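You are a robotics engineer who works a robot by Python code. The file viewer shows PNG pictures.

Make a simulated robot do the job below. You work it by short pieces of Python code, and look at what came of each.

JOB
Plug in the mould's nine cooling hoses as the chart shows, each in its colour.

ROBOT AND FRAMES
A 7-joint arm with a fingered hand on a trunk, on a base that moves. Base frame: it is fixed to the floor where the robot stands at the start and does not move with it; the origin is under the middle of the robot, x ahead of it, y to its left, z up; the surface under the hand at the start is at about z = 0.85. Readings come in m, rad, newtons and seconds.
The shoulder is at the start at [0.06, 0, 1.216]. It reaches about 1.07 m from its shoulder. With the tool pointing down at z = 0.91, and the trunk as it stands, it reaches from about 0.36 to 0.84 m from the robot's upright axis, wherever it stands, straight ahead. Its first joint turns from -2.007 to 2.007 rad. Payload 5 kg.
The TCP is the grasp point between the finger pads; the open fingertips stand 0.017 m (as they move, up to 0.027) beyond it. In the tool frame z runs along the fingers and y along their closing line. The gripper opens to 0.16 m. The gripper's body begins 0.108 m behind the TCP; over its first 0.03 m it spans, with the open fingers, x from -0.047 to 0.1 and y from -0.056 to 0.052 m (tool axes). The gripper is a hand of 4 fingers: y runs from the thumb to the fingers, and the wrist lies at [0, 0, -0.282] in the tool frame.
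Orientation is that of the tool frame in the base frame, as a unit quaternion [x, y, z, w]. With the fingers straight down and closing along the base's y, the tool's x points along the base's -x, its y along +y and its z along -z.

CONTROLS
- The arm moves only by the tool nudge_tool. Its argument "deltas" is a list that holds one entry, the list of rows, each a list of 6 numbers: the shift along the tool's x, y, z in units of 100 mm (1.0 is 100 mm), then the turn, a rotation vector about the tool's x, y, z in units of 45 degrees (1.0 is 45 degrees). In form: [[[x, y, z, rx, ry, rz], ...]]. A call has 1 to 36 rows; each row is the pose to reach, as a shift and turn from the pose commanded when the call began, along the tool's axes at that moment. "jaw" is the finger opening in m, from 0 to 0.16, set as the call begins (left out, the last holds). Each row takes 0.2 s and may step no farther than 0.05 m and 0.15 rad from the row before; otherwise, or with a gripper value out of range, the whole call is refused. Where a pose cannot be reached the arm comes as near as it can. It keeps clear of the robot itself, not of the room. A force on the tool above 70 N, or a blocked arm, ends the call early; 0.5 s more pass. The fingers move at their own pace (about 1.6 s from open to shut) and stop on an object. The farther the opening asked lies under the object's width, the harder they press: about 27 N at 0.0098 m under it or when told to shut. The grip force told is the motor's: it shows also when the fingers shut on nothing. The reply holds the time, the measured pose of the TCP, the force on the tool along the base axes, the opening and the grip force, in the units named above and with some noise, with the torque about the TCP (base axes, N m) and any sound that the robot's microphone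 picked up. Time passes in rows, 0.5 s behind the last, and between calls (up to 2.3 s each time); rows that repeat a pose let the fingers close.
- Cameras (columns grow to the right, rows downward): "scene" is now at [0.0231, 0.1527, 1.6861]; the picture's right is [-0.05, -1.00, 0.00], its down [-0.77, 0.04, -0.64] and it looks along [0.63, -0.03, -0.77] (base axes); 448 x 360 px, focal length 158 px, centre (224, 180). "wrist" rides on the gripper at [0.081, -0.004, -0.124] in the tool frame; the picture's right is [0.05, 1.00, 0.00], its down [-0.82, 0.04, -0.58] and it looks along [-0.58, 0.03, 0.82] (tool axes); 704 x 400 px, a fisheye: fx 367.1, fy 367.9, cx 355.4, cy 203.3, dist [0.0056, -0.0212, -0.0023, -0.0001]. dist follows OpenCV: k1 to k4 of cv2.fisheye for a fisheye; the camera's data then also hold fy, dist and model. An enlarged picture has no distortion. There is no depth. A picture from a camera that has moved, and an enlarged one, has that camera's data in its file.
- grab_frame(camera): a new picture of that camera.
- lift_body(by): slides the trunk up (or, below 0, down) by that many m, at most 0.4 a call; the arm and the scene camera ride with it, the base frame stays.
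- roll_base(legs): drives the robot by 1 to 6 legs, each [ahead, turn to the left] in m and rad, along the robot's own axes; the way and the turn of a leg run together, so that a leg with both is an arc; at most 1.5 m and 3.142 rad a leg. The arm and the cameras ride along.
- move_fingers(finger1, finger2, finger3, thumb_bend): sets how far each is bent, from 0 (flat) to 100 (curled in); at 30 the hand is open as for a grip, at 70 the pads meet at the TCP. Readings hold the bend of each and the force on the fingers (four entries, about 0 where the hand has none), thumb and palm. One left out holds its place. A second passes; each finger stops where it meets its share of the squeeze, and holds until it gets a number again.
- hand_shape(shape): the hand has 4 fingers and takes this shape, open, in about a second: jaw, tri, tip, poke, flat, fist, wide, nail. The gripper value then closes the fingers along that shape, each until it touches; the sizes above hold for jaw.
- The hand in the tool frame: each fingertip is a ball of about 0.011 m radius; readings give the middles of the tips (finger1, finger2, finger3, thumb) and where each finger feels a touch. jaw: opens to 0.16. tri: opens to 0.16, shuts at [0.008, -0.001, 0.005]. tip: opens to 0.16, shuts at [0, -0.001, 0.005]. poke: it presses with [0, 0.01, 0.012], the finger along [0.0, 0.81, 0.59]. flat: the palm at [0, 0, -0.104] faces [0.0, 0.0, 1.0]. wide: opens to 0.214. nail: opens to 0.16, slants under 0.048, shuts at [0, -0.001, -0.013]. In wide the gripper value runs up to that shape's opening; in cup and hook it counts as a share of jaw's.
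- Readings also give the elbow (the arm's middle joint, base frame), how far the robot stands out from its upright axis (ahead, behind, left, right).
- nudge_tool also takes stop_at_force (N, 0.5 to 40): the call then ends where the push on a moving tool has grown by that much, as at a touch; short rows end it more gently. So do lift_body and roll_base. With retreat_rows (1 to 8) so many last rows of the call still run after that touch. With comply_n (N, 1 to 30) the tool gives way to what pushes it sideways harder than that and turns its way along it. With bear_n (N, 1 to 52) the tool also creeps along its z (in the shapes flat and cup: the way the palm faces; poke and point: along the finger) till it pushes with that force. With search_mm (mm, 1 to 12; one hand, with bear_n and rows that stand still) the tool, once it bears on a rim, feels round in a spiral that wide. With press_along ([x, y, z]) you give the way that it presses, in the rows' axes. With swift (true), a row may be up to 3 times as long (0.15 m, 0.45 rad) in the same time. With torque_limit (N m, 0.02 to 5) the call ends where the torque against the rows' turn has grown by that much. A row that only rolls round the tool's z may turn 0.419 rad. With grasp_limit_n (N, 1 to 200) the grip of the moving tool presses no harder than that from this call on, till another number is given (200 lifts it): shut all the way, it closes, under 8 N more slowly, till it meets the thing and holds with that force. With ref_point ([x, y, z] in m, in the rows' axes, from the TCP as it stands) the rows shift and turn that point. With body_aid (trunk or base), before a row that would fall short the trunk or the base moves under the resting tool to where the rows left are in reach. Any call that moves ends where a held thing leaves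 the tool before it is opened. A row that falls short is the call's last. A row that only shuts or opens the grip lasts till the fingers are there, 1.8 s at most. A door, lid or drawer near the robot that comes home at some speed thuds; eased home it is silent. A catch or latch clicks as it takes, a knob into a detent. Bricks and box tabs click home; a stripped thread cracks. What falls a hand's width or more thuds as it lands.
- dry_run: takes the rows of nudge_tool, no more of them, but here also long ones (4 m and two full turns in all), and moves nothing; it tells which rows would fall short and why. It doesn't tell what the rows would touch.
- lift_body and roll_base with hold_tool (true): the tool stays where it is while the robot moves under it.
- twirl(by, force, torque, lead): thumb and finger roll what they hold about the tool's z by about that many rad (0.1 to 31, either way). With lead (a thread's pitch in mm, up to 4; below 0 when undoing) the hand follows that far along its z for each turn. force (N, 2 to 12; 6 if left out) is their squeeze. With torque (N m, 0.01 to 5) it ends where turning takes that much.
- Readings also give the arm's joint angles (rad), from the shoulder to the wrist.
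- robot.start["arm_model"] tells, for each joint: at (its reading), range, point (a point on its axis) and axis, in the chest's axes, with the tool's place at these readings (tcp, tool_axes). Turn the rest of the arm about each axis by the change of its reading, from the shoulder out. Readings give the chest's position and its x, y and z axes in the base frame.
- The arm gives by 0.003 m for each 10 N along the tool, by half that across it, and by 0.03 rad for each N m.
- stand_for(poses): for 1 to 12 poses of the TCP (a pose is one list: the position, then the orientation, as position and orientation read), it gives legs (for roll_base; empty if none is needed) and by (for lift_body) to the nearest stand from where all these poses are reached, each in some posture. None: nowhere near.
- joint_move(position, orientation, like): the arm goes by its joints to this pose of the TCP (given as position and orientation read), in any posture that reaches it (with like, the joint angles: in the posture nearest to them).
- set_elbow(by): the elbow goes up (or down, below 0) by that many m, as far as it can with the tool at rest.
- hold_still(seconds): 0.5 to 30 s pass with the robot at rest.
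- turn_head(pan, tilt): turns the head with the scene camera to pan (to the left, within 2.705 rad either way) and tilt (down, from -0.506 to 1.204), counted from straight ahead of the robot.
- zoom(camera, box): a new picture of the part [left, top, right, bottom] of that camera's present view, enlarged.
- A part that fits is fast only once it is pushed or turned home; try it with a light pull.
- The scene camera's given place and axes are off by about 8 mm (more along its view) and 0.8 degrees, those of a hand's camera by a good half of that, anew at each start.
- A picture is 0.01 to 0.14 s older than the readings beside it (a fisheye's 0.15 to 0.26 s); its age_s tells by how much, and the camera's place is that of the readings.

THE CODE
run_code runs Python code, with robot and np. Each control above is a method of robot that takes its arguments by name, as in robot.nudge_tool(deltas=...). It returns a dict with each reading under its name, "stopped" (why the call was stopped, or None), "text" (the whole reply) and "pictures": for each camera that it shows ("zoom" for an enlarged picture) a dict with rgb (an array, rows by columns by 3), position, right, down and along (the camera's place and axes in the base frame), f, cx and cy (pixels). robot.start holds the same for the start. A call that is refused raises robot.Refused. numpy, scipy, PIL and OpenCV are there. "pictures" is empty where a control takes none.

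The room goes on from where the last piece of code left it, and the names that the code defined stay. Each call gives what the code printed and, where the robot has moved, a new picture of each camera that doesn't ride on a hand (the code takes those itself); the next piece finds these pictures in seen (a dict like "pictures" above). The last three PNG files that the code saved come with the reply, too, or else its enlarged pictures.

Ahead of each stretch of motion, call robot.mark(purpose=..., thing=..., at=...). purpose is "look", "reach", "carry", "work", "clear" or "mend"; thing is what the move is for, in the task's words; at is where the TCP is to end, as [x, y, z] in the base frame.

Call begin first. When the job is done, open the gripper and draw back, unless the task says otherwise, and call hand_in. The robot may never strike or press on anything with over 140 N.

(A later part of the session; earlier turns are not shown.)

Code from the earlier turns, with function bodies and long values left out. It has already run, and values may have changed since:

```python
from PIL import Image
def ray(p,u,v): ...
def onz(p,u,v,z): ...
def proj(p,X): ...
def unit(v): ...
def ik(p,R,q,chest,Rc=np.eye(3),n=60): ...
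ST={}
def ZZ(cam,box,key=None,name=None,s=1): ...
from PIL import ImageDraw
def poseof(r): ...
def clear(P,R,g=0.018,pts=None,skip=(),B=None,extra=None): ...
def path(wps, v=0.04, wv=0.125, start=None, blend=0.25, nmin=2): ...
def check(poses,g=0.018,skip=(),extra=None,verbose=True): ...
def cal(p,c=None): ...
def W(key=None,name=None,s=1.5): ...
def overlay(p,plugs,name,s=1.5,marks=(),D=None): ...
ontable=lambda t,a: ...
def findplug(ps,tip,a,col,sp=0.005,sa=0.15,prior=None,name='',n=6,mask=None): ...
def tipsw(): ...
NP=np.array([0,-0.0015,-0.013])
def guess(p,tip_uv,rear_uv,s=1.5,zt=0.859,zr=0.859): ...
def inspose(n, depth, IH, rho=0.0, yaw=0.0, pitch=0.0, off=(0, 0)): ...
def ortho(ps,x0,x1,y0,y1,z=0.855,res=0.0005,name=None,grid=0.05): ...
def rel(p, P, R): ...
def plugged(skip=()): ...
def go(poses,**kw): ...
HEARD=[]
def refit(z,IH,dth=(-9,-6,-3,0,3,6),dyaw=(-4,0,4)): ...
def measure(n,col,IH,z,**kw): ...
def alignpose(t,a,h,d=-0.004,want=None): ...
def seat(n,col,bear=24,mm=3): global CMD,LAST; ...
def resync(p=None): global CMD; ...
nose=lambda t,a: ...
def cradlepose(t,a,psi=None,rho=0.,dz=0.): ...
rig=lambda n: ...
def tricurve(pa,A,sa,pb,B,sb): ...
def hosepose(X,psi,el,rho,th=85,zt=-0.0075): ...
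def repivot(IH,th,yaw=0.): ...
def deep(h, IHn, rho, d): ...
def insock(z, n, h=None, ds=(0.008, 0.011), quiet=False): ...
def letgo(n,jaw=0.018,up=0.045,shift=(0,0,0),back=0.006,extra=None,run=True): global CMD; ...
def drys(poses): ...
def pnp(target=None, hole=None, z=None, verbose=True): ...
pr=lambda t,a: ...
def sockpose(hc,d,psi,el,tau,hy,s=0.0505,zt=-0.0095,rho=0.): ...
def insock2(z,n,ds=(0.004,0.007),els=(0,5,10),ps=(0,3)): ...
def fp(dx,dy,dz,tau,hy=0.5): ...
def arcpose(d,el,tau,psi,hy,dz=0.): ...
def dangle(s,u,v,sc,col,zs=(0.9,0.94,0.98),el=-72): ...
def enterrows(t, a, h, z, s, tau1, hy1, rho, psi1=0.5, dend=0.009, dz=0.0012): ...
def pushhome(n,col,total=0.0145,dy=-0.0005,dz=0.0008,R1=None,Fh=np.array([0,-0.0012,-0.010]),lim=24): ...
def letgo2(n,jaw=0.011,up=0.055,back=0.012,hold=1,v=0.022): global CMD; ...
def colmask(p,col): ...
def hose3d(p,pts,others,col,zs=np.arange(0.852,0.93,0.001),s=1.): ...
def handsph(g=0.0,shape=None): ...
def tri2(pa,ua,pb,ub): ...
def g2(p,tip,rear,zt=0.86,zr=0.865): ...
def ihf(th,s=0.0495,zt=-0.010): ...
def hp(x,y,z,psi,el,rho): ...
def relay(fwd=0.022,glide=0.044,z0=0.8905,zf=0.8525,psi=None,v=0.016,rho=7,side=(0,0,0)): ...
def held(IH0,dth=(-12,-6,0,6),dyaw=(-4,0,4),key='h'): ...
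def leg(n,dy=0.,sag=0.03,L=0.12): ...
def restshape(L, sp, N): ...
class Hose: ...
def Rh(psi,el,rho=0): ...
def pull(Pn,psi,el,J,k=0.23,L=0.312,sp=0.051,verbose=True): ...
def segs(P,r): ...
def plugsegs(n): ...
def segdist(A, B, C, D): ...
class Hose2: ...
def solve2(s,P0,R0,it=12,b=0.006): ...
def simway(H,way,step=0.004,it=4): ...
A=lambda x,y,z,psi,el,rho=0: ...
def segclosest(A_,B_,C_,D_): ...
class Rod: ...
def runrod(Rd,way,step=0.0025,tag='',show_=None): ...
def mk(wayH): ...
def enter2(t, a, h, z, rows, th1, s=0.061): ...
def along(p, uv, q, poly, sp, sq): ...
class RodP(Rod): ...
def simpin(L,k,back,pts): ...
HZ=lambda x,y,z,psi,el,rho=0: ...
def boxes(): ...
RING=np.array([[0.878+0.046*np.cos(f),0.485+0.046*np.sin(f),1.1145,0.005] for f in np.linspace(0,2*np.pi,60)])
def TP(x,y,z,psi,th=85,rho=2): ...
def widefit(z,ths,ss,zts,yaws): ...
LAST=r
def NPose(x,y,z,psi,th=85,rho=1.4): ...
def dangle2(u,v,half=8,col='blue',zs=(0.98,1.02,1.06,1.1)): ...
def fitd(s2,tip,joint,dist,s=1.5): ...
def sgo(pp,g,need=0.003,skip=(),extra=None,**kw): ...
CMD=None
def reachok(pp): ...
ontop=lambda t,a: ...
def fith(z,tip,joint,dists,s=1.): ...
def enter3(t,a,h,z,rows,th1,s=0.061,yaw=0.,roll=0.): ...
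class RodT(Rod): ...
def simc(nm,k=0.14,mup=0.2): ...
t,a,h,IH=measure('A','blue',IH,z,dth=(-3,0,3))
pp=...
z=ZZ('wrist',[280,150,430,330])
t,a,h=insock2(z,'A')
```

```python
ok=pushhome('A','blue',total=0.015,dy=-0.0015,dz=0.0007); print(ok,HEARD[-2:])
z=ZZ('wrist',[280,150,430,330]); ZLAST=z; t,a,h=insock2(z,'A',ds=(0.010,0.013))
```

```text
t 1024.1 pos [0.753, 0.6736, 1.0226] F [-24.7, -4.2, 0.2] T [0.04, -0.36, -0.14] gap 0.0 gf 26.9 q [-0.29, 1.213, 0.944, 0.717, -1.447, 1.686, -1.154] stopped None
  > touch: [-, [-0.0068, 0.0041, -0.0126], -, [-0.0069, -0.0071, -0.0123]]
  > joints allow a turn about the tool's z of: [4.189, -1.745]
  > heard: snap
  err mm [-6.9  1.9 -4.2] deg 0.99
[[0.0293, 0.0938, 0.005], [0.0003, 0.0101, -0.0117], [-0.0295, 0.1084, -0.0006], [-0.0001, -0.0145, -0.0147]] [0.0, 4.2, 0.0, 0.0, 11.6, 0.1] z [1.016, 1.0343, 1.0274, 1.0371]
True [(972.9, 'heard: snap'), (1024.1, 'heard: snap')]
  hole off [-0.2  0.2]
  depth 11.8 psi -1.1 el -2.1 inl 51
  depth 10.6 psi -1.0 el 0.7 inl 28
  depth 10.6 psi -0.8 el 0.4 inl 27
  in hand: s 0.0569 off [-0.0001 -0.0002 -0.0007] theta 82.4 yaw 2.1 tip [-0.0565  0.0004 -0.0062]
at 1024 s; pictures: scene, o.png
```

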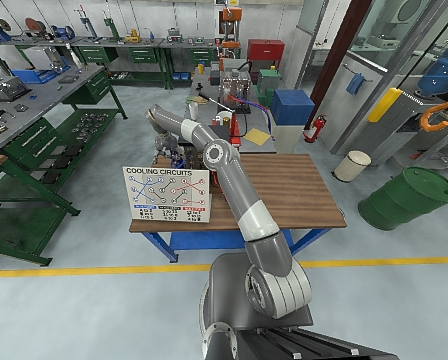

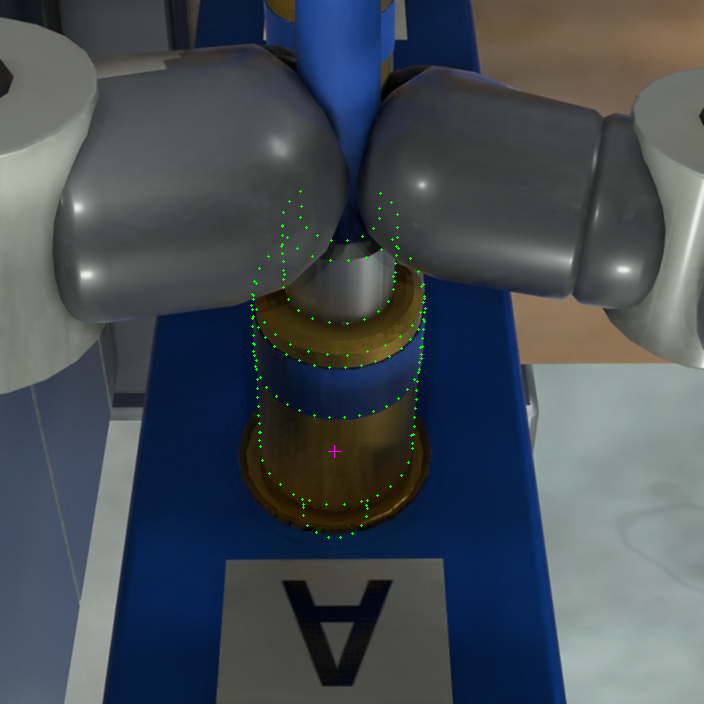

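```python
r=letgo2('A',jaw=0.0135,up=0.028,back=0.02); print(HEARD[-2:])
p=W('w59','w.png'); ortho([p],0.58,0.90,0.55,0.90,z=0.856,res=0.0005,name='b.png'); print(LAST['elbow'])
```

```text
t 1028.0 pos [0.7317, 0.6696, 1.0505] F [0.8, 0.9, -0.7] T [0.04, 0.02, 0.01] gap 0.0142 gf 0.0 q [-0.234, 1.119, 0.963, 0.874, -1.421, 1.669, -1.079] stopped None
  > joints allow a turn about the tool's z of: [4.189, -1.92]
  err mm [ 3.6 -0.9 -4.2] deg 0.79
[[0.0305, 0.1239, -0.0149], [-0.0001, 0.0176, -0.0118], [-0.03, 0.1241, -0.0143], [0.0002, -0.0181, -0.014]] [0.1, 0.0, 0.0, 0.0, 0.0, 0.0] z [1.0636, 1.0624, 1.069, 1.0642]
[(972.9, 'heard: snap'), (1024.1, 'heard: snap')]
[0.4447, 0.3694, 1.3506]
at 1028 s; pictures: scene, w.png, b.png
```

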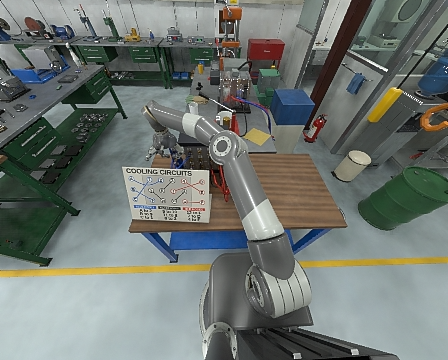

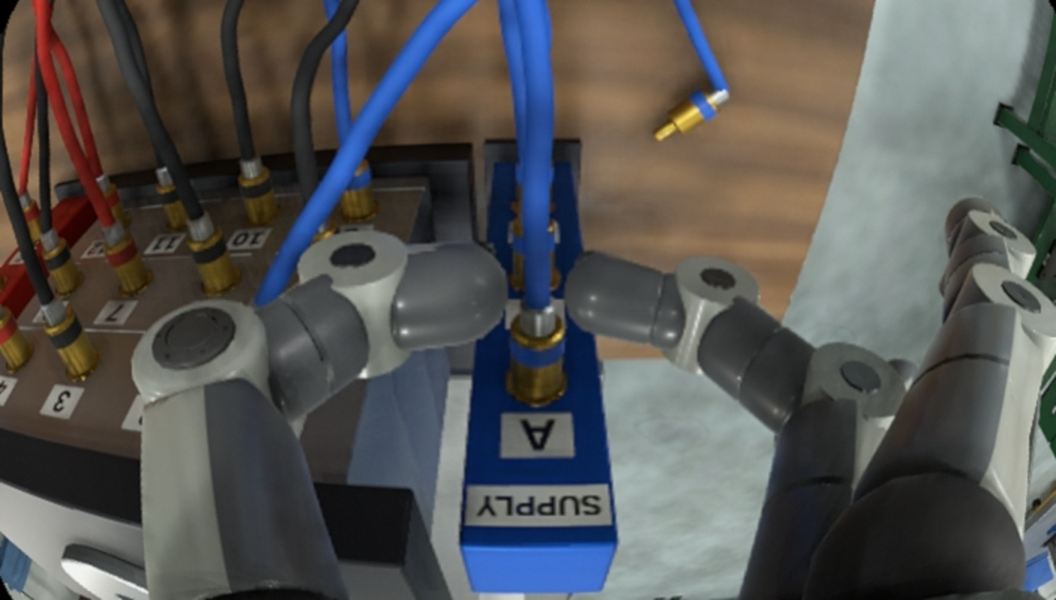

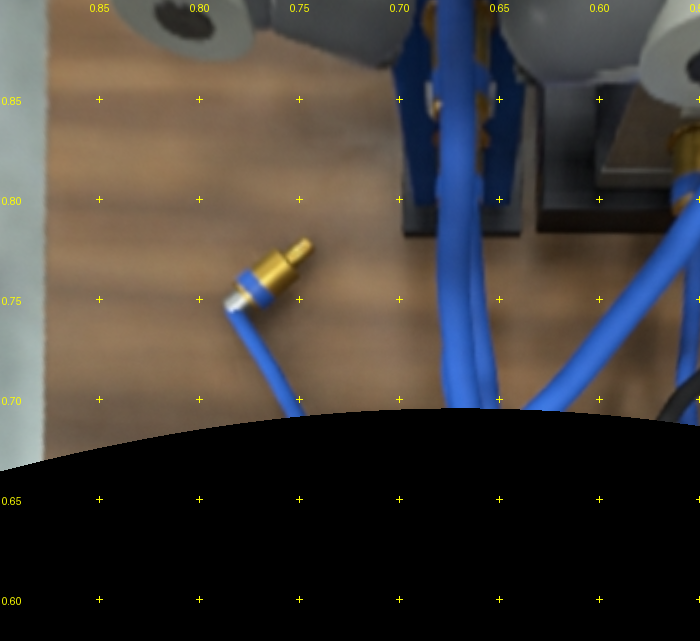

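```python
print([np.round(onz(cal(p),u/1.5,v/1.5,zz),4) for u,v,zz in[(723,90,0.859),(706,55,0.859),(695,30,0.860),(683,3,0.862)]])
ch=np.array(LAST['chest position']); Rc=np.array(LAST['chest axes']).T
for q0 in([-0.45,1.5,0.99,0.55,-1.45,1.5,-1.28],[-0.5,1.42,0.63,0.6,-1.09,1.45,-1.2],[-0.6,1.35,0.3,0.6,-0.7,1.45,-1.2],[-0.7,1.33,0.0,0.6,-0.35,1.45,-1.2]):
    for x,y,ps_,th,rho in((0.71,0.761,10,87,3),(0.71,0.761,10,85,4),(0.70,0.755,10,89,3)):
        P,R=NPose(x,y,0.848,ps_,th,rho); q,e,pts=ik(P,R,np.array(q0),ch,Rc)
        print(np.round(q,2),'%.4f'%e,np.round(pts[3],3),(x,y,th,rho),[c for c in clear(P,R,0.017,pts,('table',))[:2]])
```

```text
[array([0.7439, 0.7831, 0.859 ]), array([0.723 , 0.7694, 0.859 ]), array([0.7082, 0.7608, 0.86  ]), array([0.6926, 0.7516, 0.862 ])]
[-0.48  1.52  0.98  0.5  -1.45  1.51 -1.28] 0.0000 [0.432 0.462 1.197] (0.71, 0.761, 87, 3) [(-0.0063, 'fore', 'chart'), (0.0143, 'f1', 'plate')]
[-0.42  1.49  0.99  0.64 -1.46  1.42 -1.17] 0.0000 [0.444 0.442 1.211] (0.71, 0.761, 85, 4) [(-0.0029, 'fore', 'chart'), (0.015, 'f1', 'plate')]
[-0.45  1.51  0.98  0.55 -1.45  1.52 -1.27] 0.0002 [0.438 0.453 1.203] (0.7, 0.755, 89, 3) [(-0.0032, 'fore', 'chart'), (0.0074, 'f1', 'plate')]
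[-0.53  1.46  0.66  0.5  -1.09  1.43 -1.31] 0.0001 [0.425 0.473 1.211] (0.71, 0.761, 87, 3) [(-0.0015, 'fore', 'chart'), (0.0143, 'f1', 'plate')]
[-0.49  1.41  0.67  0.64 -1.08  1.32 -1.21] 0.0000 [0.434 0.458 1.232] (0.71, 0.761, 85, 4) [(0.0032, 'fore', 'chart'), (0.015, 'f1', 'plate')]
[-0.51  1.44  0.66  0.55 -1.08  1.44 -1.3 ] 0.0001 [0.429 0.466 1.22 ] (0.7, 0.755, 89, 3) [(0.0017, 'fore', 'chart'), (0.0074, 'f1', 'plate')]
[-0.61  1.42  0.32  0.5  -0.72  1.38 -1.37] 0.0001 [0.415 0.486 1.22 ] (0.71, 0.761, 87, 3) [(0.0004, 'fore', 'chart'), (0.0143, 'f1', 'plate')]
[-0.58  1.36  0.34  0.64 -0.7   1.25 -1.29] 0.0000 [0.419 0.478 1.245] (0.71, 0.761, 85, 4) [(0.0038, 'fore', 'chart'), (0.015, 'f1', 'plate')]
[-0.59  1.4   0.33  0.55 -0.71  1.39 -1.37] 0.0001 [0.418 0.482 1.23 ] (0.7, 0.755, 89, 3) [(0.0039, 'fore', 'chart'), (0.0074, 'f1', 'plate')]
[-0.68  1.41  0.02  0.5  -0.39  1.37 -1.44] 0.0000 [0.404 0.5   1.223] (0.71, 0.761, 87, 3) [(-0.0001, 'fore', 'chart'), (0.0143, 'f1', 'plate')]
[-0.67  1.34  0.04  0.64 -0.36  1.23 -1.38] 0.0001 [0.403 0.497 1.25 ] (0.71, 0.761, 85, 4) [(0.0018, 'fore', 'chart'), (0.015, 'f1', 'plate')]
[-0.67  1.39  0.03  0.55 -0.38  1.37 -1.45] 0.0000 [0.405 0.497 1.234] (0.7, 0.755, 89, 3) [(0.0032, 'fore', 'chart'), (0.0074, 'f1', 'plate')]
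at 1028 s; pictures: none, as the robot has not moved
```

```python
q0=np.array([-0.45,1.5,0.97,0.55,-1.45,1.5,-1.28])
for dz in(0,0.05,0.10):
    for x,y,ps_,th,rho in((0.71,0.761,10,87,6),(0.71,0.761,10,90,7),(0.70,0.755,10,90,6),(0.71,0.761,10,85,6)):
        P,R=NPose(x,y,0.85,ps_,th,rho); q,e,pts=ik(P,R,q0,ch+[0,0,dz],Rc)
        print(dz,(x,y,th,rho),'q4 %.2f e %.4f'%(q[3],e),[c for c in clear(P,R,0.017,pts,('table',),None,plugged())[:3]])
```

```text
0 (0.71, 0.761, 87, 6) q4 0.60 e 0.0000 [(-0.0002, 'fore', 'chart'), (0.0158, 'th', 'pC'), (0.0198, 'f1', 'plate')]
0 (0.71, 0.761, 90, 7) q4 0.44 e 0.0002 [(-0.0068, 'fore', 'chart'), (0.0145, 'th', 'pC'), (0.0226, 'f1', 'plate')]
0 (0.7, 0.755, 90, 6) q4 0.59 e 0.0000 [(0.0003, 'fore', 'chart'), (0.0155, 'f1', 'plate'), (0.0187, 'th', 'pC')]
0 (0.71, 0.761, 85, 6) q4 0.69 e 0.0001 [(0.0011, 'fore', 'chart'), (0.0167, 'th', 'pC'), (0.0191, 'f1', 'plate')]
0.05 (0.71, 0.761, 87, 6) q4 0.51 e 0.0001 [(0.0032, 'fore', 'chart'), (0.0158, 'th', 'pC'), (0.0198, 'f1', 'plate')]
0.05 (0.71, 0.761, 90, 7) q4 0.20 e 0.0006 [(-0.0096, 'fore', 'chart'), (0.0145, 'th', 'pC'), (0.0226, 'f1', 'plate')]
0.05 (0.7, 0.755, 90, 6) q4 0.50 e 0.0002 [(0.0045, 'fore', 'chart'), (0.0155, 'f1', 'plate'), (0.0187, 'th', 'pC')]
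0.05 (0.71, 0.761, 85, 6) q4 0.62 e 0.0001 [(0.0047, 'fore', 'chart'), (0.0167, 'th', 'pC'), (0.0191, 'f1', 'plate')]
0.1 (0.71, 0.761, 87, 6) q4 0.23 e 0.0002 [(-0.0036, 'fore', 'chart'), (0.0158, 'th', 'pC'), (0.0198, 'f1', 'plate')]
0.1 (0.71, 0.761, 90, 7) q4 0.04 e 0.0099 [(0.0073, 'fore', 'chart'), (0.0145, 'th', 'pC'), (0.0226, 'f1', 'plate')]
0.1 (0.7, 0.755, 90, 6) q4 0.20 e 0.0006 [(-0.0036, 'fore', 'chart'), (0.0155, 'f1', 'plate'), (0.0187, 'th', 'pC')]
0.1 (0.71, 0.761, 85, 6) q4 0.48 e 0.0001 [(0.0048, 'fore', 'chart'), (0.0167, 'th', 'pC'), (0.0191, 'f1', 'plate')]
at 1028 s; pictures: none, as the robot has not moved
```

```python
s3=ZZ('scene',[135,90,245,178],'d22'); q=cal(s3)
qq,e,pts=ik(*poseof(LAST),np.array(LAST['joint angles']),ch,Rc)
im=Image.fromarray(s3['rgb']).resize((1120,900),Image.LANCZOS); d=ImageDraw.Draw(im)
for f in(0,0.15,0.3,0.45,0.6,0.8,1.0):
    X=pts[5]+(pts[4]-pts[5])*f; u,v=(proj(q,X)[0]+.5)*2.5; dd=(X-q['position'])@q['along']
    for r_,c in((0.04,'lime'),(0.06,'red')):
        rr=q['f']*r_/dd*2.5; d.ellipse([u-rr,v-rr,u+rr,v+rr],outline=c)
im.save('s.png'); print(np.linalg.norm(pts[5]-pts[4]))
```

```text
0.26737328241381153
at 1028 s; pictures: s.png
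```

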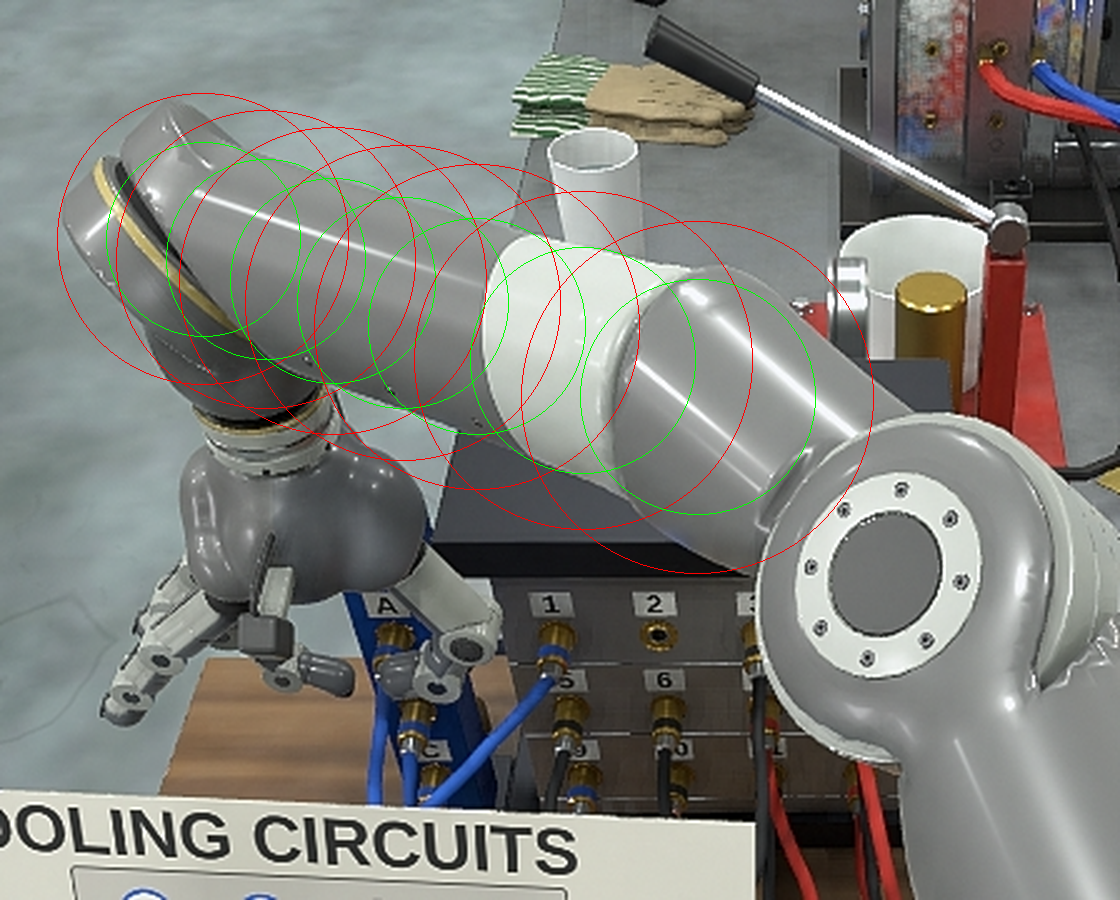

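```python
wp=[NPose(0.722,0.725,1.058,2,84,4),NPose(0.719,0.762,1.02,6,86,5),NPose(0.716,0.766,0.95,9,87,5),NPose(0.711,0.763,0.90,12,86,4),NPose(0.709,0.762,0.877,13,86,4)]
pp=path(wp,start=CMD,v=0.02,blend=0.12)
robot.mark(purpose='reach',thing='free end of blue hose from A',at=[0.71,0.762,0.852])
r=sgo(pp,0.019,0.004,exact=True,jaw=0.019); tipsw()
if r:
    p=W('w60','w.png'); ortho([p],0.62,0.82,0.64,0.88,z=0.858,res=0.0003,name='b.png',grid=0.02)
```

```text
15 rows; ik err 0.0001 q [-0.43  1.45  0.98  0.62 -1.43  1.48 -1.27] 
  clear: [(0.0114, ('th', 'pA'), 7), (0.0127, ('th', 'pB'), 11), (0.0142, ('cam', 'chart'), 7), (0.0146, ('th', 'pC'), 14), (0.0195, ('fore', 'chart'), 14), (0.0273, ('th', 'table'), 14)]
t 1031.4 pos [0.7114, 0.7614, 0.8716] F [0.5, 0.6, 0.0] T [0.02, 0.05, -0.02] gap 0.0181 gf 0.0 q [-0.443, 1.482, 0.991, 0.56, -1.45, 1.508, -1.307] stopped None
  > joints allow a turn about the tool's z of: [4.363, -1.571]
  err mm [ 2.1 -3.1 -5.4] deg 0.79
[[0.0305, 0.1239, -0.0149], [-0.0001, 0.02, -0.0121], [-0.03, 0.1241, -0.0143], [0.0002, -0.0221, -0.0135]] [0.0, 0.0, 0.0, 0.0, 0.0, 0.0] z [0.8923, 0.8849, 0.8953, 0.8837]
at 1031 s; pictures: scene, w.png, b.png
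```

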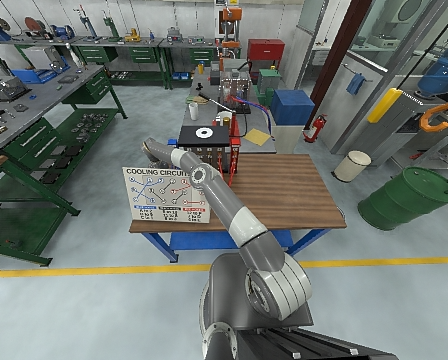

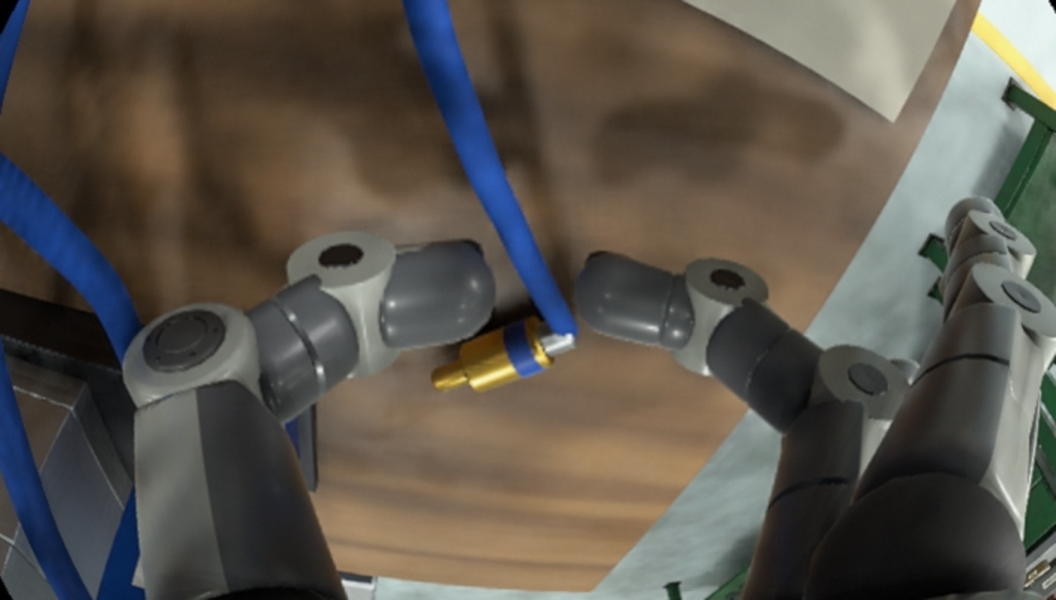

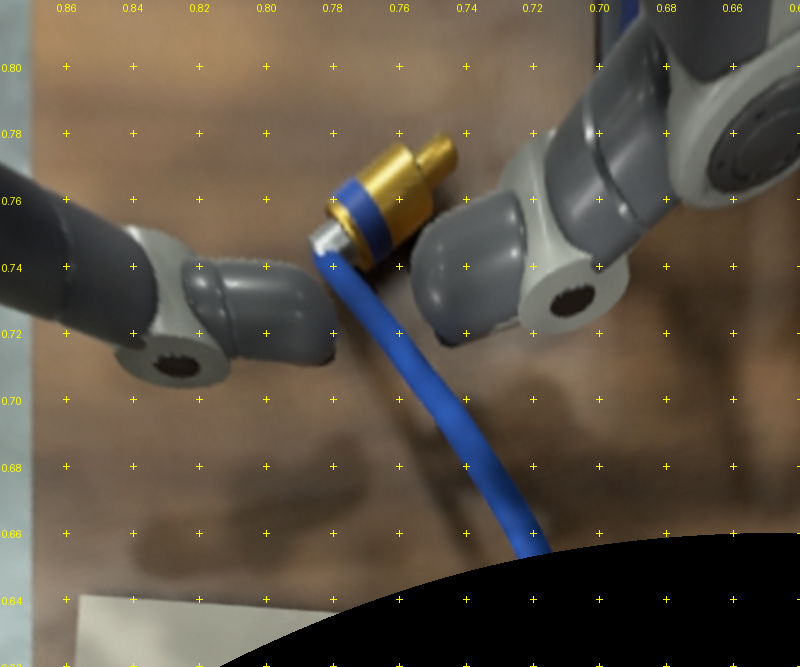

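```python
HA=hose3d(p,[(563,328),(543,290),(520,245),(497,200),(474,150),(452,90),(432,25)],[ST['w59']],'blue',zs=np.arange(0.852,0.91,0.0005),s=1.5)
z=ZZ('wrist',[260,100,440,280],'z60'); t0,a0=guess(p,(435,380),(572,337)); t2,a2=findplug([z],t0,a0,'blue',prior=ontable,name='free'); print('joint',t2-a2*0.052); overlay(z,[(t2,a2)],'o.png',1)
q=cal(p); 
for (u1,v1),(u2,v2) in(((503,245),(536,237)),((455,150),(491,140)),((409,28),(452,20))):
    o,d1=ray(q,u1/1.5,v1/1.5); o,d2=ray(q,u2/1.5,v2/1.5); ang=np.arccos(unit(d1)@unit(d2)); print('by width',np.round(o+unit(unit(d1)+unit(d2))*0.008/ang,4))
```

```text
(563, 328) [0.7398 0.7802 0.8605] score 4.0 [0.86]
(543, 290) [0.7252 0.7691 0.8625] score 4.0 [0.862]
(520, 245) [0.7071 0.7569 0.87  ] score 4.0 [0.87]
(497, 200) [0.6913 0.7467 0.8785] score 4.0 [0.878]
(474, 150) [0.6914 0.7405 0.852 ] score 0.0 [0.852]
(452, 90) [0.6761 0.7311 0.852 ] score 0.0 [0.852]
(432, 25) [0.6602 0.7224 0.852 ] score 0.0 [0.852]
len 0.05018119930375106
free tip [0.7768 0.7456 0.8573] psi -48.2 el -0.4 inl (81, 515)
joint [0.7421 0.7844 0.8577]
by width [0.6993 0.7542 0.8811]
by width [0.6785 0.7382 0.8802]
by width [0.6532 0.7245 0.8875]
at 1031 s; pictures: o.png
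```

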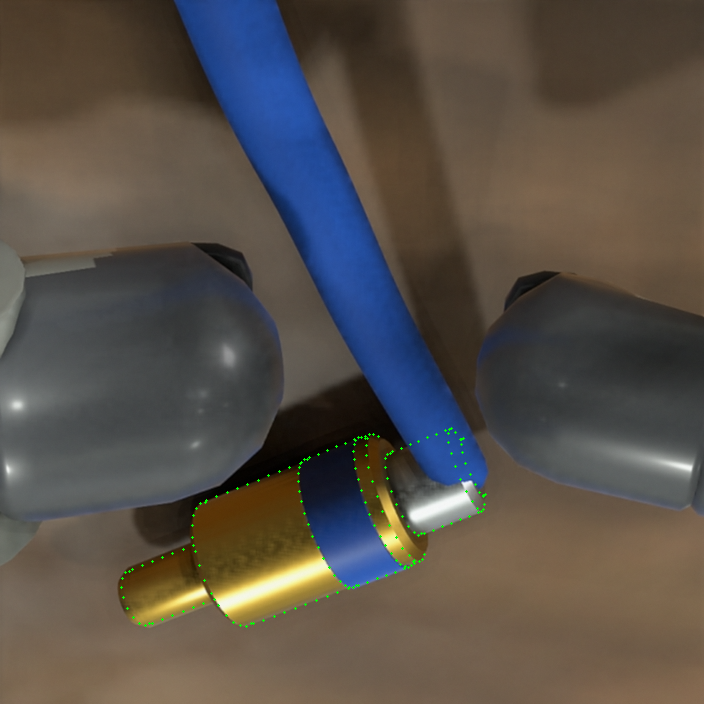

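```python
X=np.array([0.7145,0.762,0.8665])
G=rel(p,*hosepose(X,17,0,5,86,zt=-0.0105)); print(G[0])
pp=path([G],start=CMD,v=0.007,blend=0.1)
r=sgo(pp,0.019,-0.002,exact=True); tipsw()
if r: p=W('w61','w.png'); z=ZZ('wrist',[280,120,440,290],'z61','z.png')
```

```text
[0.7127 0.7671 0.8613]
4 rows; ik err 0.0002 q [-0.43  1.5   1.01  0.57 -1.44  1.46 -1.37] 
  clear: [(0.0073, ('fore', 'chart'), 3), (0.0095, ('th', 'pC'), 2), (0.011, ('th', 'table'), 3), (0.0153, ('f2', 'table'), 3), (0.0226, ('f1', 'plate'), 3), (0.0243, ('f1', 'table'), 3)]
t 1032.5 pos [0.7147, 0.7656, 0.8568] F [0.1, 0.6, -0.1] T [0.01, 0.02, -0.01] gap 0.0181 gf 0.2 q [-0.459, 1.522, 0.997, 0.501, -1.433, 1.492, -1.407] stopped None
  > joints allow a turn about the tool's z of: [4.363, -1.571]
  err mm [ 2.  -1.5 -4.5] deg 0.92
[[0.0305, 0.1239, -0.0149], [-0.0001, 0.02, -0.0121], [-0.03, 0.1241, -0.0143], [0.0002, -0.0221, -0.0135]] [0.1, 0.0, 0.0, 0.1, 0.0, 0.1] z [0.8796, 0.8704, 0.8825, 0.8685]
at 1032 s; pictures: scene, w.png, z.png
```

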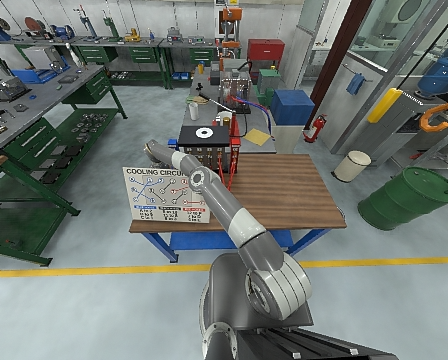

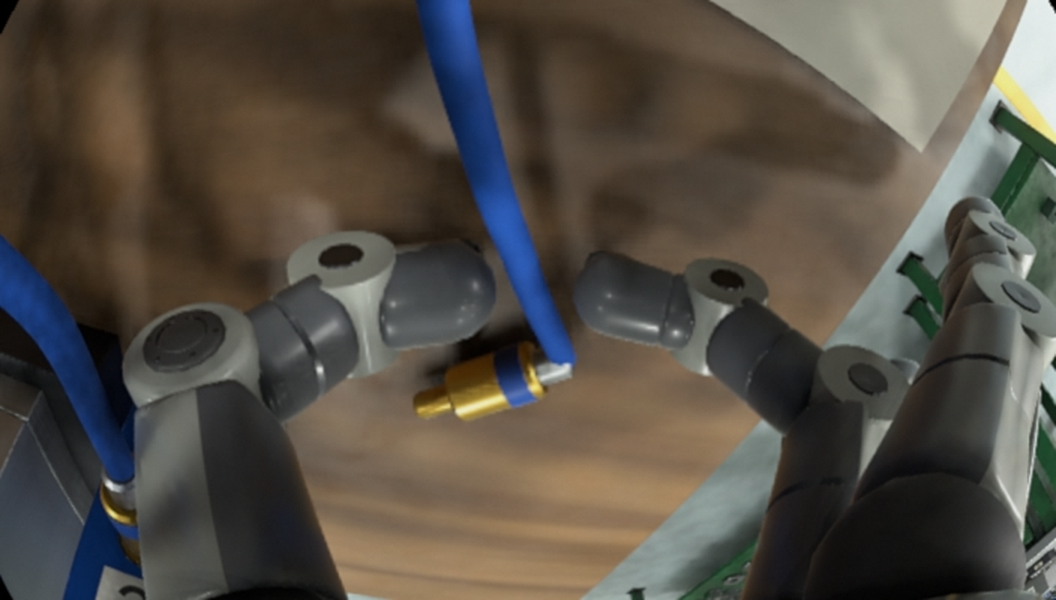

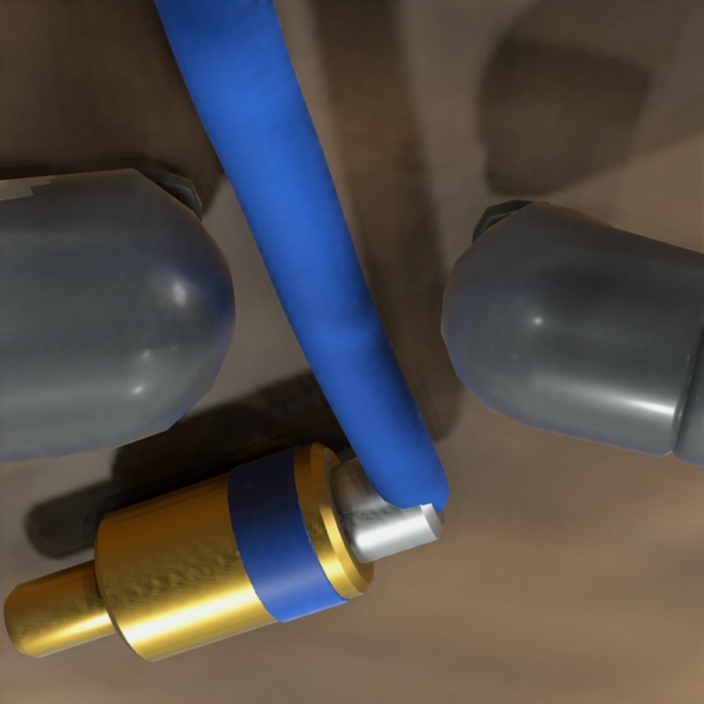

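```python
P0,R0=CMD; G=(P0+[0,0,-0.001],R0)
r=go([G]*3,jaw=0,exact=True); tipsw()
robot.mark(purpose='carry',thing='free end of blue hose from A, to the mould top to straighten its plug',at=[0.79,0.605,1.18])
pp=path([NPose(0.713,0.766,0.875,15,86,5),NPose(0.714,0.768,0.905,11,86,5)],start=CMD,v=0.012,blend=0.1)
r=sgo(pp,0.0,-0.03,exact=True); tipsw(); p=W('w62','w.png')
```

```text
t 1033.5 pos [0.7159, 0.766, 0.856] F [0.9, 0.1, 0.5] T [0.04, 0.0, 0.0] gap 0.0038 gf 22.9 q [-0.461, 1.524, 0.997, 0.497, -1.433, 1.491, -1.407] stopped None
  > mean force: [0.26, 0.28, -0.16]
  > joints allow a turn about the tool's z of: [4.363, -1.571]
  err mm [ 3.2 -1.1 -4.3] deg 0.76
[[0.0305, 0.1239, -0.0149], [-0.0007, 0.0143, -0.0099], [-0.03, 0.1241, -0.0143], [-0.0002, -0.0156, -0.0127]] [0.0, 0.1, 0.0, 0.1, 0.1, 0.0] z [0.8789, 0.867, 0.882, 0.8674]
6 rows; ik err 0.0001 q [-0.44  1.44  1.    0.57 -1.43  1.52 -1.28] 
  clear: [(0.0062, ('f1', 'table'), 0), (0.0101, ('fore', 'chart'), 0), (0.0103, ('f3', 'table'), 0), (0.0104, ('f1', 'plate'), 0), (0.0153, ('th', 'table'), 0), (0.0163, ('th', 'pC'), 0)]
t 1035.7 pos [0.7172, 0.7702, 0.899] F [-0.7, -0.4, -0.2] T [0.02, -0.01, 0.02] gap 0.0033 gf 27.1 q [-0.473, 1.461, 0.972, 0.492, -1.419, 1.552, -1.325] stopped None
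  > joints allow a turn about the tool's z of: [4.363, -1.571]
  err mm [ 2.8 -0.5 -6. ] deg 0.65
[[0.0293, 0.0954, 0.0041], [0.0004, 0.0105, -0.012], [-0.0305, 0.0932, 0.005], [-0.0003, -0.0137, -0.0152]] [0.0, 0.0, 0.0, 0.0, 0.0, 0.1] z [0.9008, 0.9118, 0.9034, 0.913]
at 1036 s; pictures: scene, w.png
```

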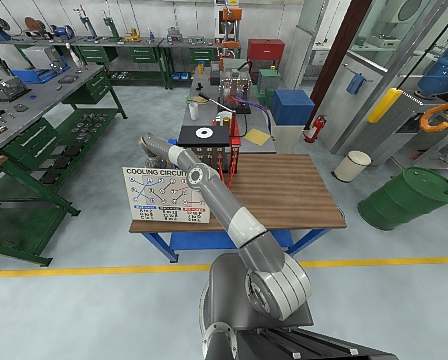

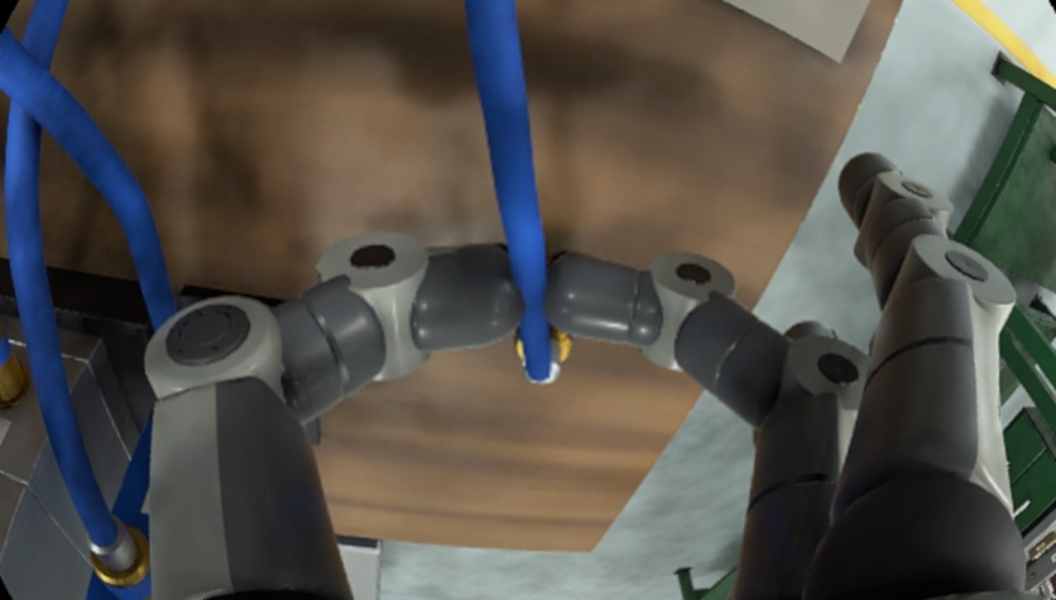

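```python
wp=[NPose(0.716,0.767,0.95,9,87,5),NPose(0.719,0.762,1.02,6,86,5),NPose(0.718,0.745,1.085,2,82,4),NPose(0.722,0.69,1.15,-3,78,3),NPose(0.755,0.635,1.185,-5,75,3),NPose(0.80,0.605,1.183,-4,73,3)]
pp=path(wp,start=CMD,v=0.022,blend=0.15)
r=sgo(pp,0.003,0.004,exact=True); tipsw(); print(HEARD[-1])
if r: p=W('w63','w.png'); z=ZZ('wrist',[270,150,440,340],'z63','z.png')
```

```text
20 rows; ik err 0.0001 q [-0.15  0.97  0.96  0.81 -1.44  1.66 -1.18] 
  clear: [(0.0137, ('cam', 'chart'), 3), (0.0175, ('th', 'pA'), 3), (0.0195, ('th', 'pB'), 1), (0.0326, ('palm', 'pA'), 0), (0.0417, ('palm', 'postL'), 3), (0.0419, ('th', 'pC'), 0)]
t 1043.4 pos [0.8081, 0.6072, 1.1782] F [-1.1, 1.3, -1.7] T [-0.05, -0.02, -0.09] gap 0.0033 gf 26.9 q [-0.188, 0.99, 0.923, 0.745, -1.438, 1.696, -1.222] stopped None
  > joints allow a turn about the tool's z of: [4.189, -1.745]
  err mm [ 4.2  0.3 -4.8] deg 1.06
[[0.0293, 0.0954, 0.0041], [0.0004, 0.0105, -0.012], [-0.0305, 0.0932, 0.005], [-0.0003, -0.0137, -0.0152]] [0.1, 0.1, 0.0, 0.0, 0.0, 0.1] z [1.1695, 1.19, 1.1856, 1.1923]
(1024.1, 'heard: snap')
at 1044 s; pictures: scene, w.png, z.png
```

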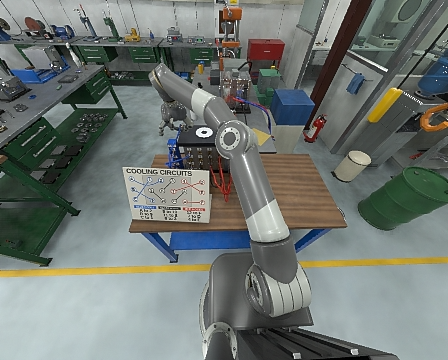

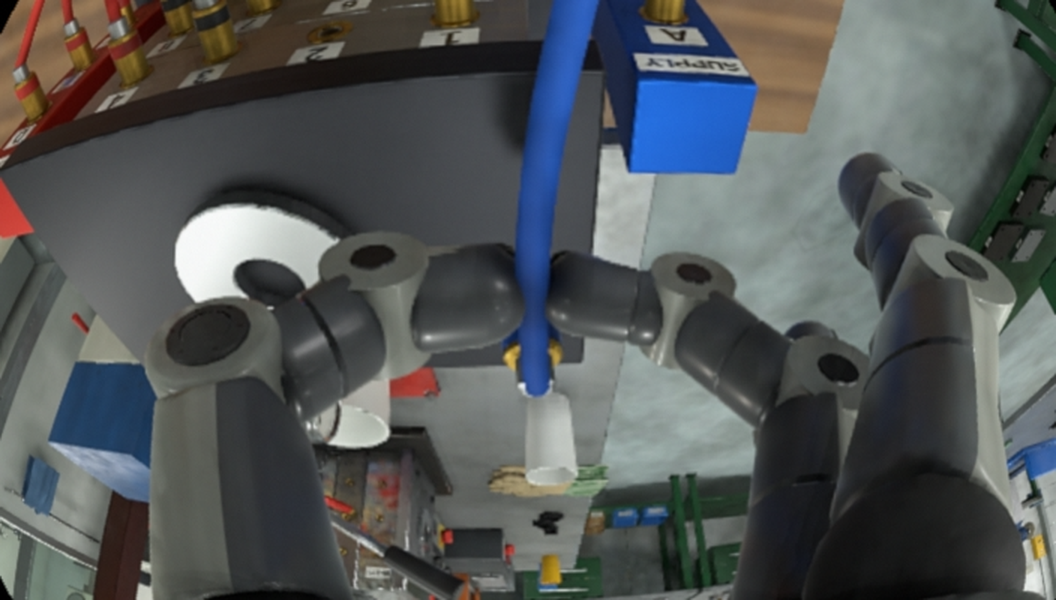

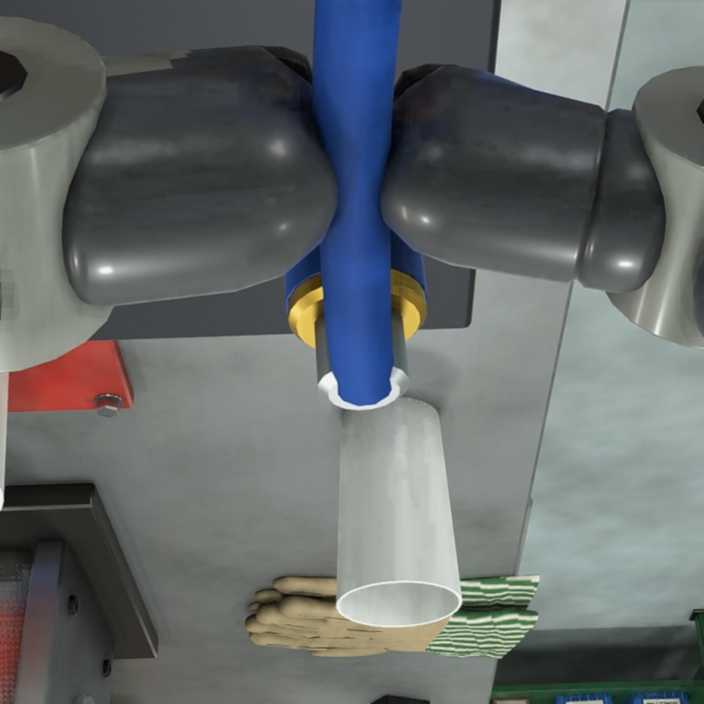

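```python
q=cal(z); o,d=ray(q,363,385); dist=q['f']*0.0116/92; J=o+unit(d)*dist; print(dist,J,J-poseof(LAST)[0])
o,d=ray(q,357,318); dist2=q['f']*0.018/140; print(dist2,o+unit(d)*dist2)
for s_,g_,zt in((0.0595,0.0,-0.010),(0.049,0.007,-0.013)):
    for th,yw,rho in((78,0,0),(76,2,-3),(73,4,0),(73,4,-4)):
        P,R=inspose('2',0.0135,ihf(th,s_,zt),rho,yw,0); print(s_,th,yw,rho,clear(P,R,g_,None,(),None,plugged())[:4])
```

```text
0.16271521739130435 [0.8414 0.6076 1.196 ] [0.0333 0.0004 0.0178]
0.16592142857142855 [0.8399 0.6071 1.1871]
0.0595 78 0 0 [(0.0031, 'f3', 'top'), (0.005, 'f3', 'mould'), (0.0061, 'th', 'p3'), (0.0074, 'f3', 'p1')]
0.0595 76 2 -3 [(0.0052, 'f3', 'p1'), (0.0065, 'th', 'p3'), (0.0078, 'f3', 'top'), (0.008, 'f3', 'mould')]
0.0595 73 4 0 [(0.0029, 'th', 'p3'), (0.0059, 'f3', 'p1'), (0.0103, 'f3', 'top'), (0.0109, 'f3', 'mould')]
0.0595 73 4 -4 [(0.0048, 'f3', 'p1'), (0.005, 'th', 'p3'), (0.0107, 'f2', 'p1'), (0.0109, 'f3', 'mould')]
0.049 78 0 0 [(-0.0071, 'f3', 'top'), (-0.0061, 'f3', 'mould'), (-0.0001, 'th', 'p3'), (0.0041, 'f2', 'p1')]
0.049 76 2 -3 [(-0.0032, 'f3', 'mould'), (-0.0032, 'f3', 'top'), (0.0003, 'th', 'p3'), (0.0037, 'f2', 'p1')]
0.049 73 4 0 [(-0.003, 'th', 'p3'), (-0.0004, 'f3', 'mould'), (0.0008, 'f3', 'top'), (0.0059, 'f3', 'p1')]
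0.049 73 4 -4 [(-0.0013, 'th', 'p3'), (-0.0004, 'f3', 'mould'), (0.0015, 'f3', 'top'), (0.003, 'f3', 'p1')]
at 1044 s; pictures: none, as the robot has not moved
```

```python
wp=[NPose(0.828,0.598,1.170,-4,71,3),NPose(0.846,0.595,1.157,-3,70,3),NPose(0.845,0.595,1.144,-3,70,3),NPose(0.828,0.596,1.143,-3,74,3),NPose(0.812,0.597,1.135,-3,78,3),NPose(0.803,0.5975,1.122,-3,82,3),NPose(0.801,0.598,1.1105,-3,83,2.5)]
pp=path(wp,start=CMD,v=0.014,blend=0.1)
robot.mark(purpose='work',thing='straighten blue plug on the mould top',at=[0.802,0.598,1.11])
r=sgo(pp,0.003,-0.012,exact=True,extra={'ring':RING}); tipsw()
if r: p=W('w64','w.png'); z=ZZ('wrist',[280,150,440,360],'z64','z.png')
```

```text
11 rows; ik err 0.0001 q [-0.21  1.12  0.91  0.61 -1.4   1.8  -1.39] 
  clear: [(-0.0002, ('f3', 'postL'), 10), (0.0012, ('th', 'top'), 10), (0.0028, ('f2', 'top'), 10), (0.009, ('f1', 'postL'), 10), (0.0184, ('f2', 'postL'), 10), (0.0218, ('th', 'mould'), 10)]
t 1047.4 pos [0.8073, 0.5983, 1.1107] F [-0.7, -0.1, 4.8] T [-0.07, 0.02, -0.04] gap 0.0036 gf 26.5 q [-0.239, 1.143, 0.888, 0.548, -1.414, 1.834, -1.424] stopped None
  > touch: [-, -, -, [0.0056, -0.0138, -0.0032]]
  > joints allow a turn about the tool's z of: [4.363, -1.571]
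  err mm [ 4.6 -1.7  0.2] deg 0.75
[[0.0293, 0.0954, 0.0041], [0.0001, 0.0109, -0.013], [-0.0305, 0.0932, 0.005], [-0.0003, -0.0137, -0.0152]] [0.0, 0.1, 0.1, 0.1, 5.3, 0.1] z [1.1067, 1.124, 1.1125, 1.1253]
at 1047 s; pictures: scene, w.png, z.png
```

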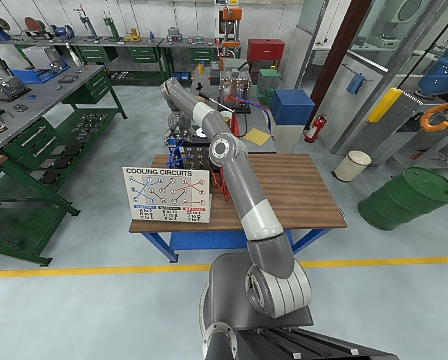

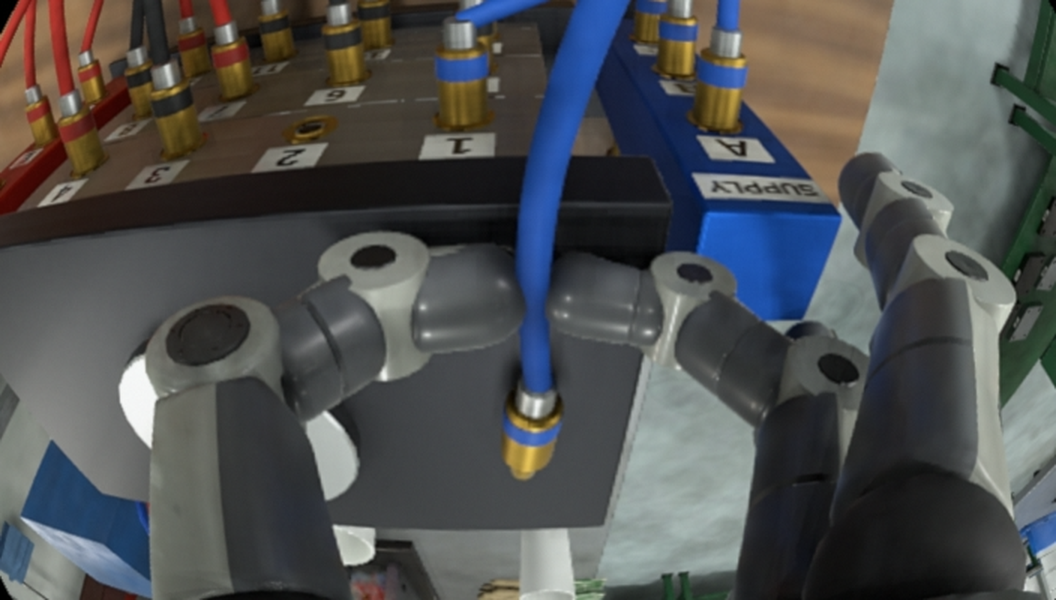

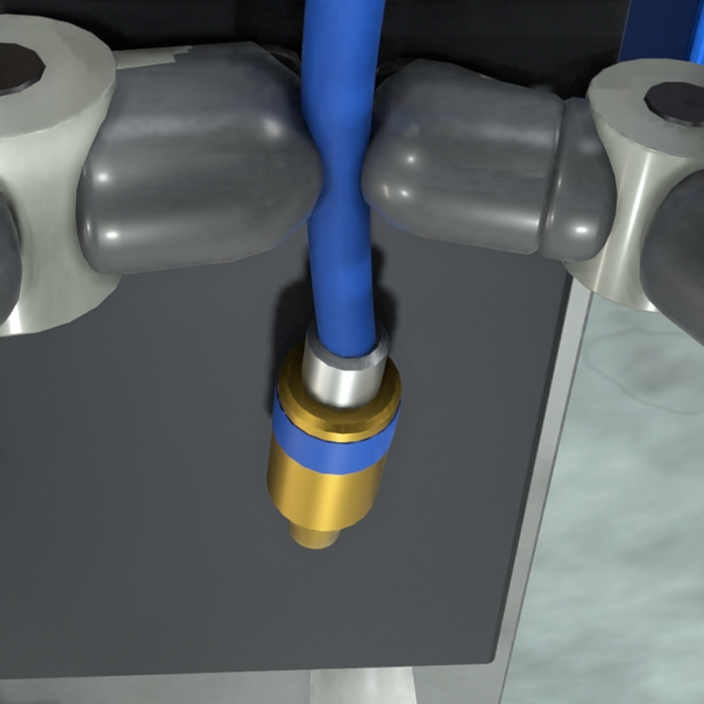

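```python
robot.mark(purpose='reach',thing='blue plug, just behind its ferrule',at=[0.825,0.597,1.11])
P0,R0=CMD; c=P0+R0@NP
pp=[NPose(c[0]+0.002,c[1],P0[2],-4,83,2.5),NPose(c[0]+0.007,c[1]-0.0003,P0[2],-5,82.5,2.5),NPose(c[0]+0.012,c[1]-0.0006,P0[2]-0.0005,-6,82,2.5)]
r=sgo(pp,0.0085,-0.02,jaw=0.0083,exact=True); tipsw()
p=W('w65','w.png'); z=ZZ('wrist',[280,150,440,360],'z65','z.png')
```

```text
3 rows; ik err 0.0002 q [-0.26  1.16  0.88  0.51 -1.42  1.82 -1.39] 
  clear: [(-0.0077, ('f1', 'postL'), 2), (-0.0002, ('f3', 'postL'), 0), (0.0005, ('th', 'top'), 2), (0.0024, ('f2', 'top'), 2), (0.0174, ('f2', 'postL'), 2), (0.0211, ('th', 'mould'), 2)]
t 1048.3 pos [0.816, 0.6, 1.1094] F [-2.6, 1.2, 6.9] T [-0.05, 0.03, -0.04] gap 0.0097 gf 0.1 q [-0.288, 1.18, 0.855, 0.433, -1.429, 1.869, -1.438] stopped None
  > touch: [-, [0.0065, 0.0074, -0.0015], -, [0.0056, -0.0162, -0.003]]
  > joints allow a turn about the tool's z of: [4.363, -1.571]
  err mm [ 1.   0.7 -0.6] deg 0.76
[[0.0297, 0.1238, -0.0146], [0.0001, 0.0148, -0.0117], [-0.0297, 0.1241, -0.0152], [-0.0001, -0.0164, -0.0151]] [0.0, 2.3, 0.0, 0.0, 4.4, 0.0] z [1.1247, 1.1215, 1.1329, 1.1238]
at 1048 s; pictures: scene, w.png, z.png
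```

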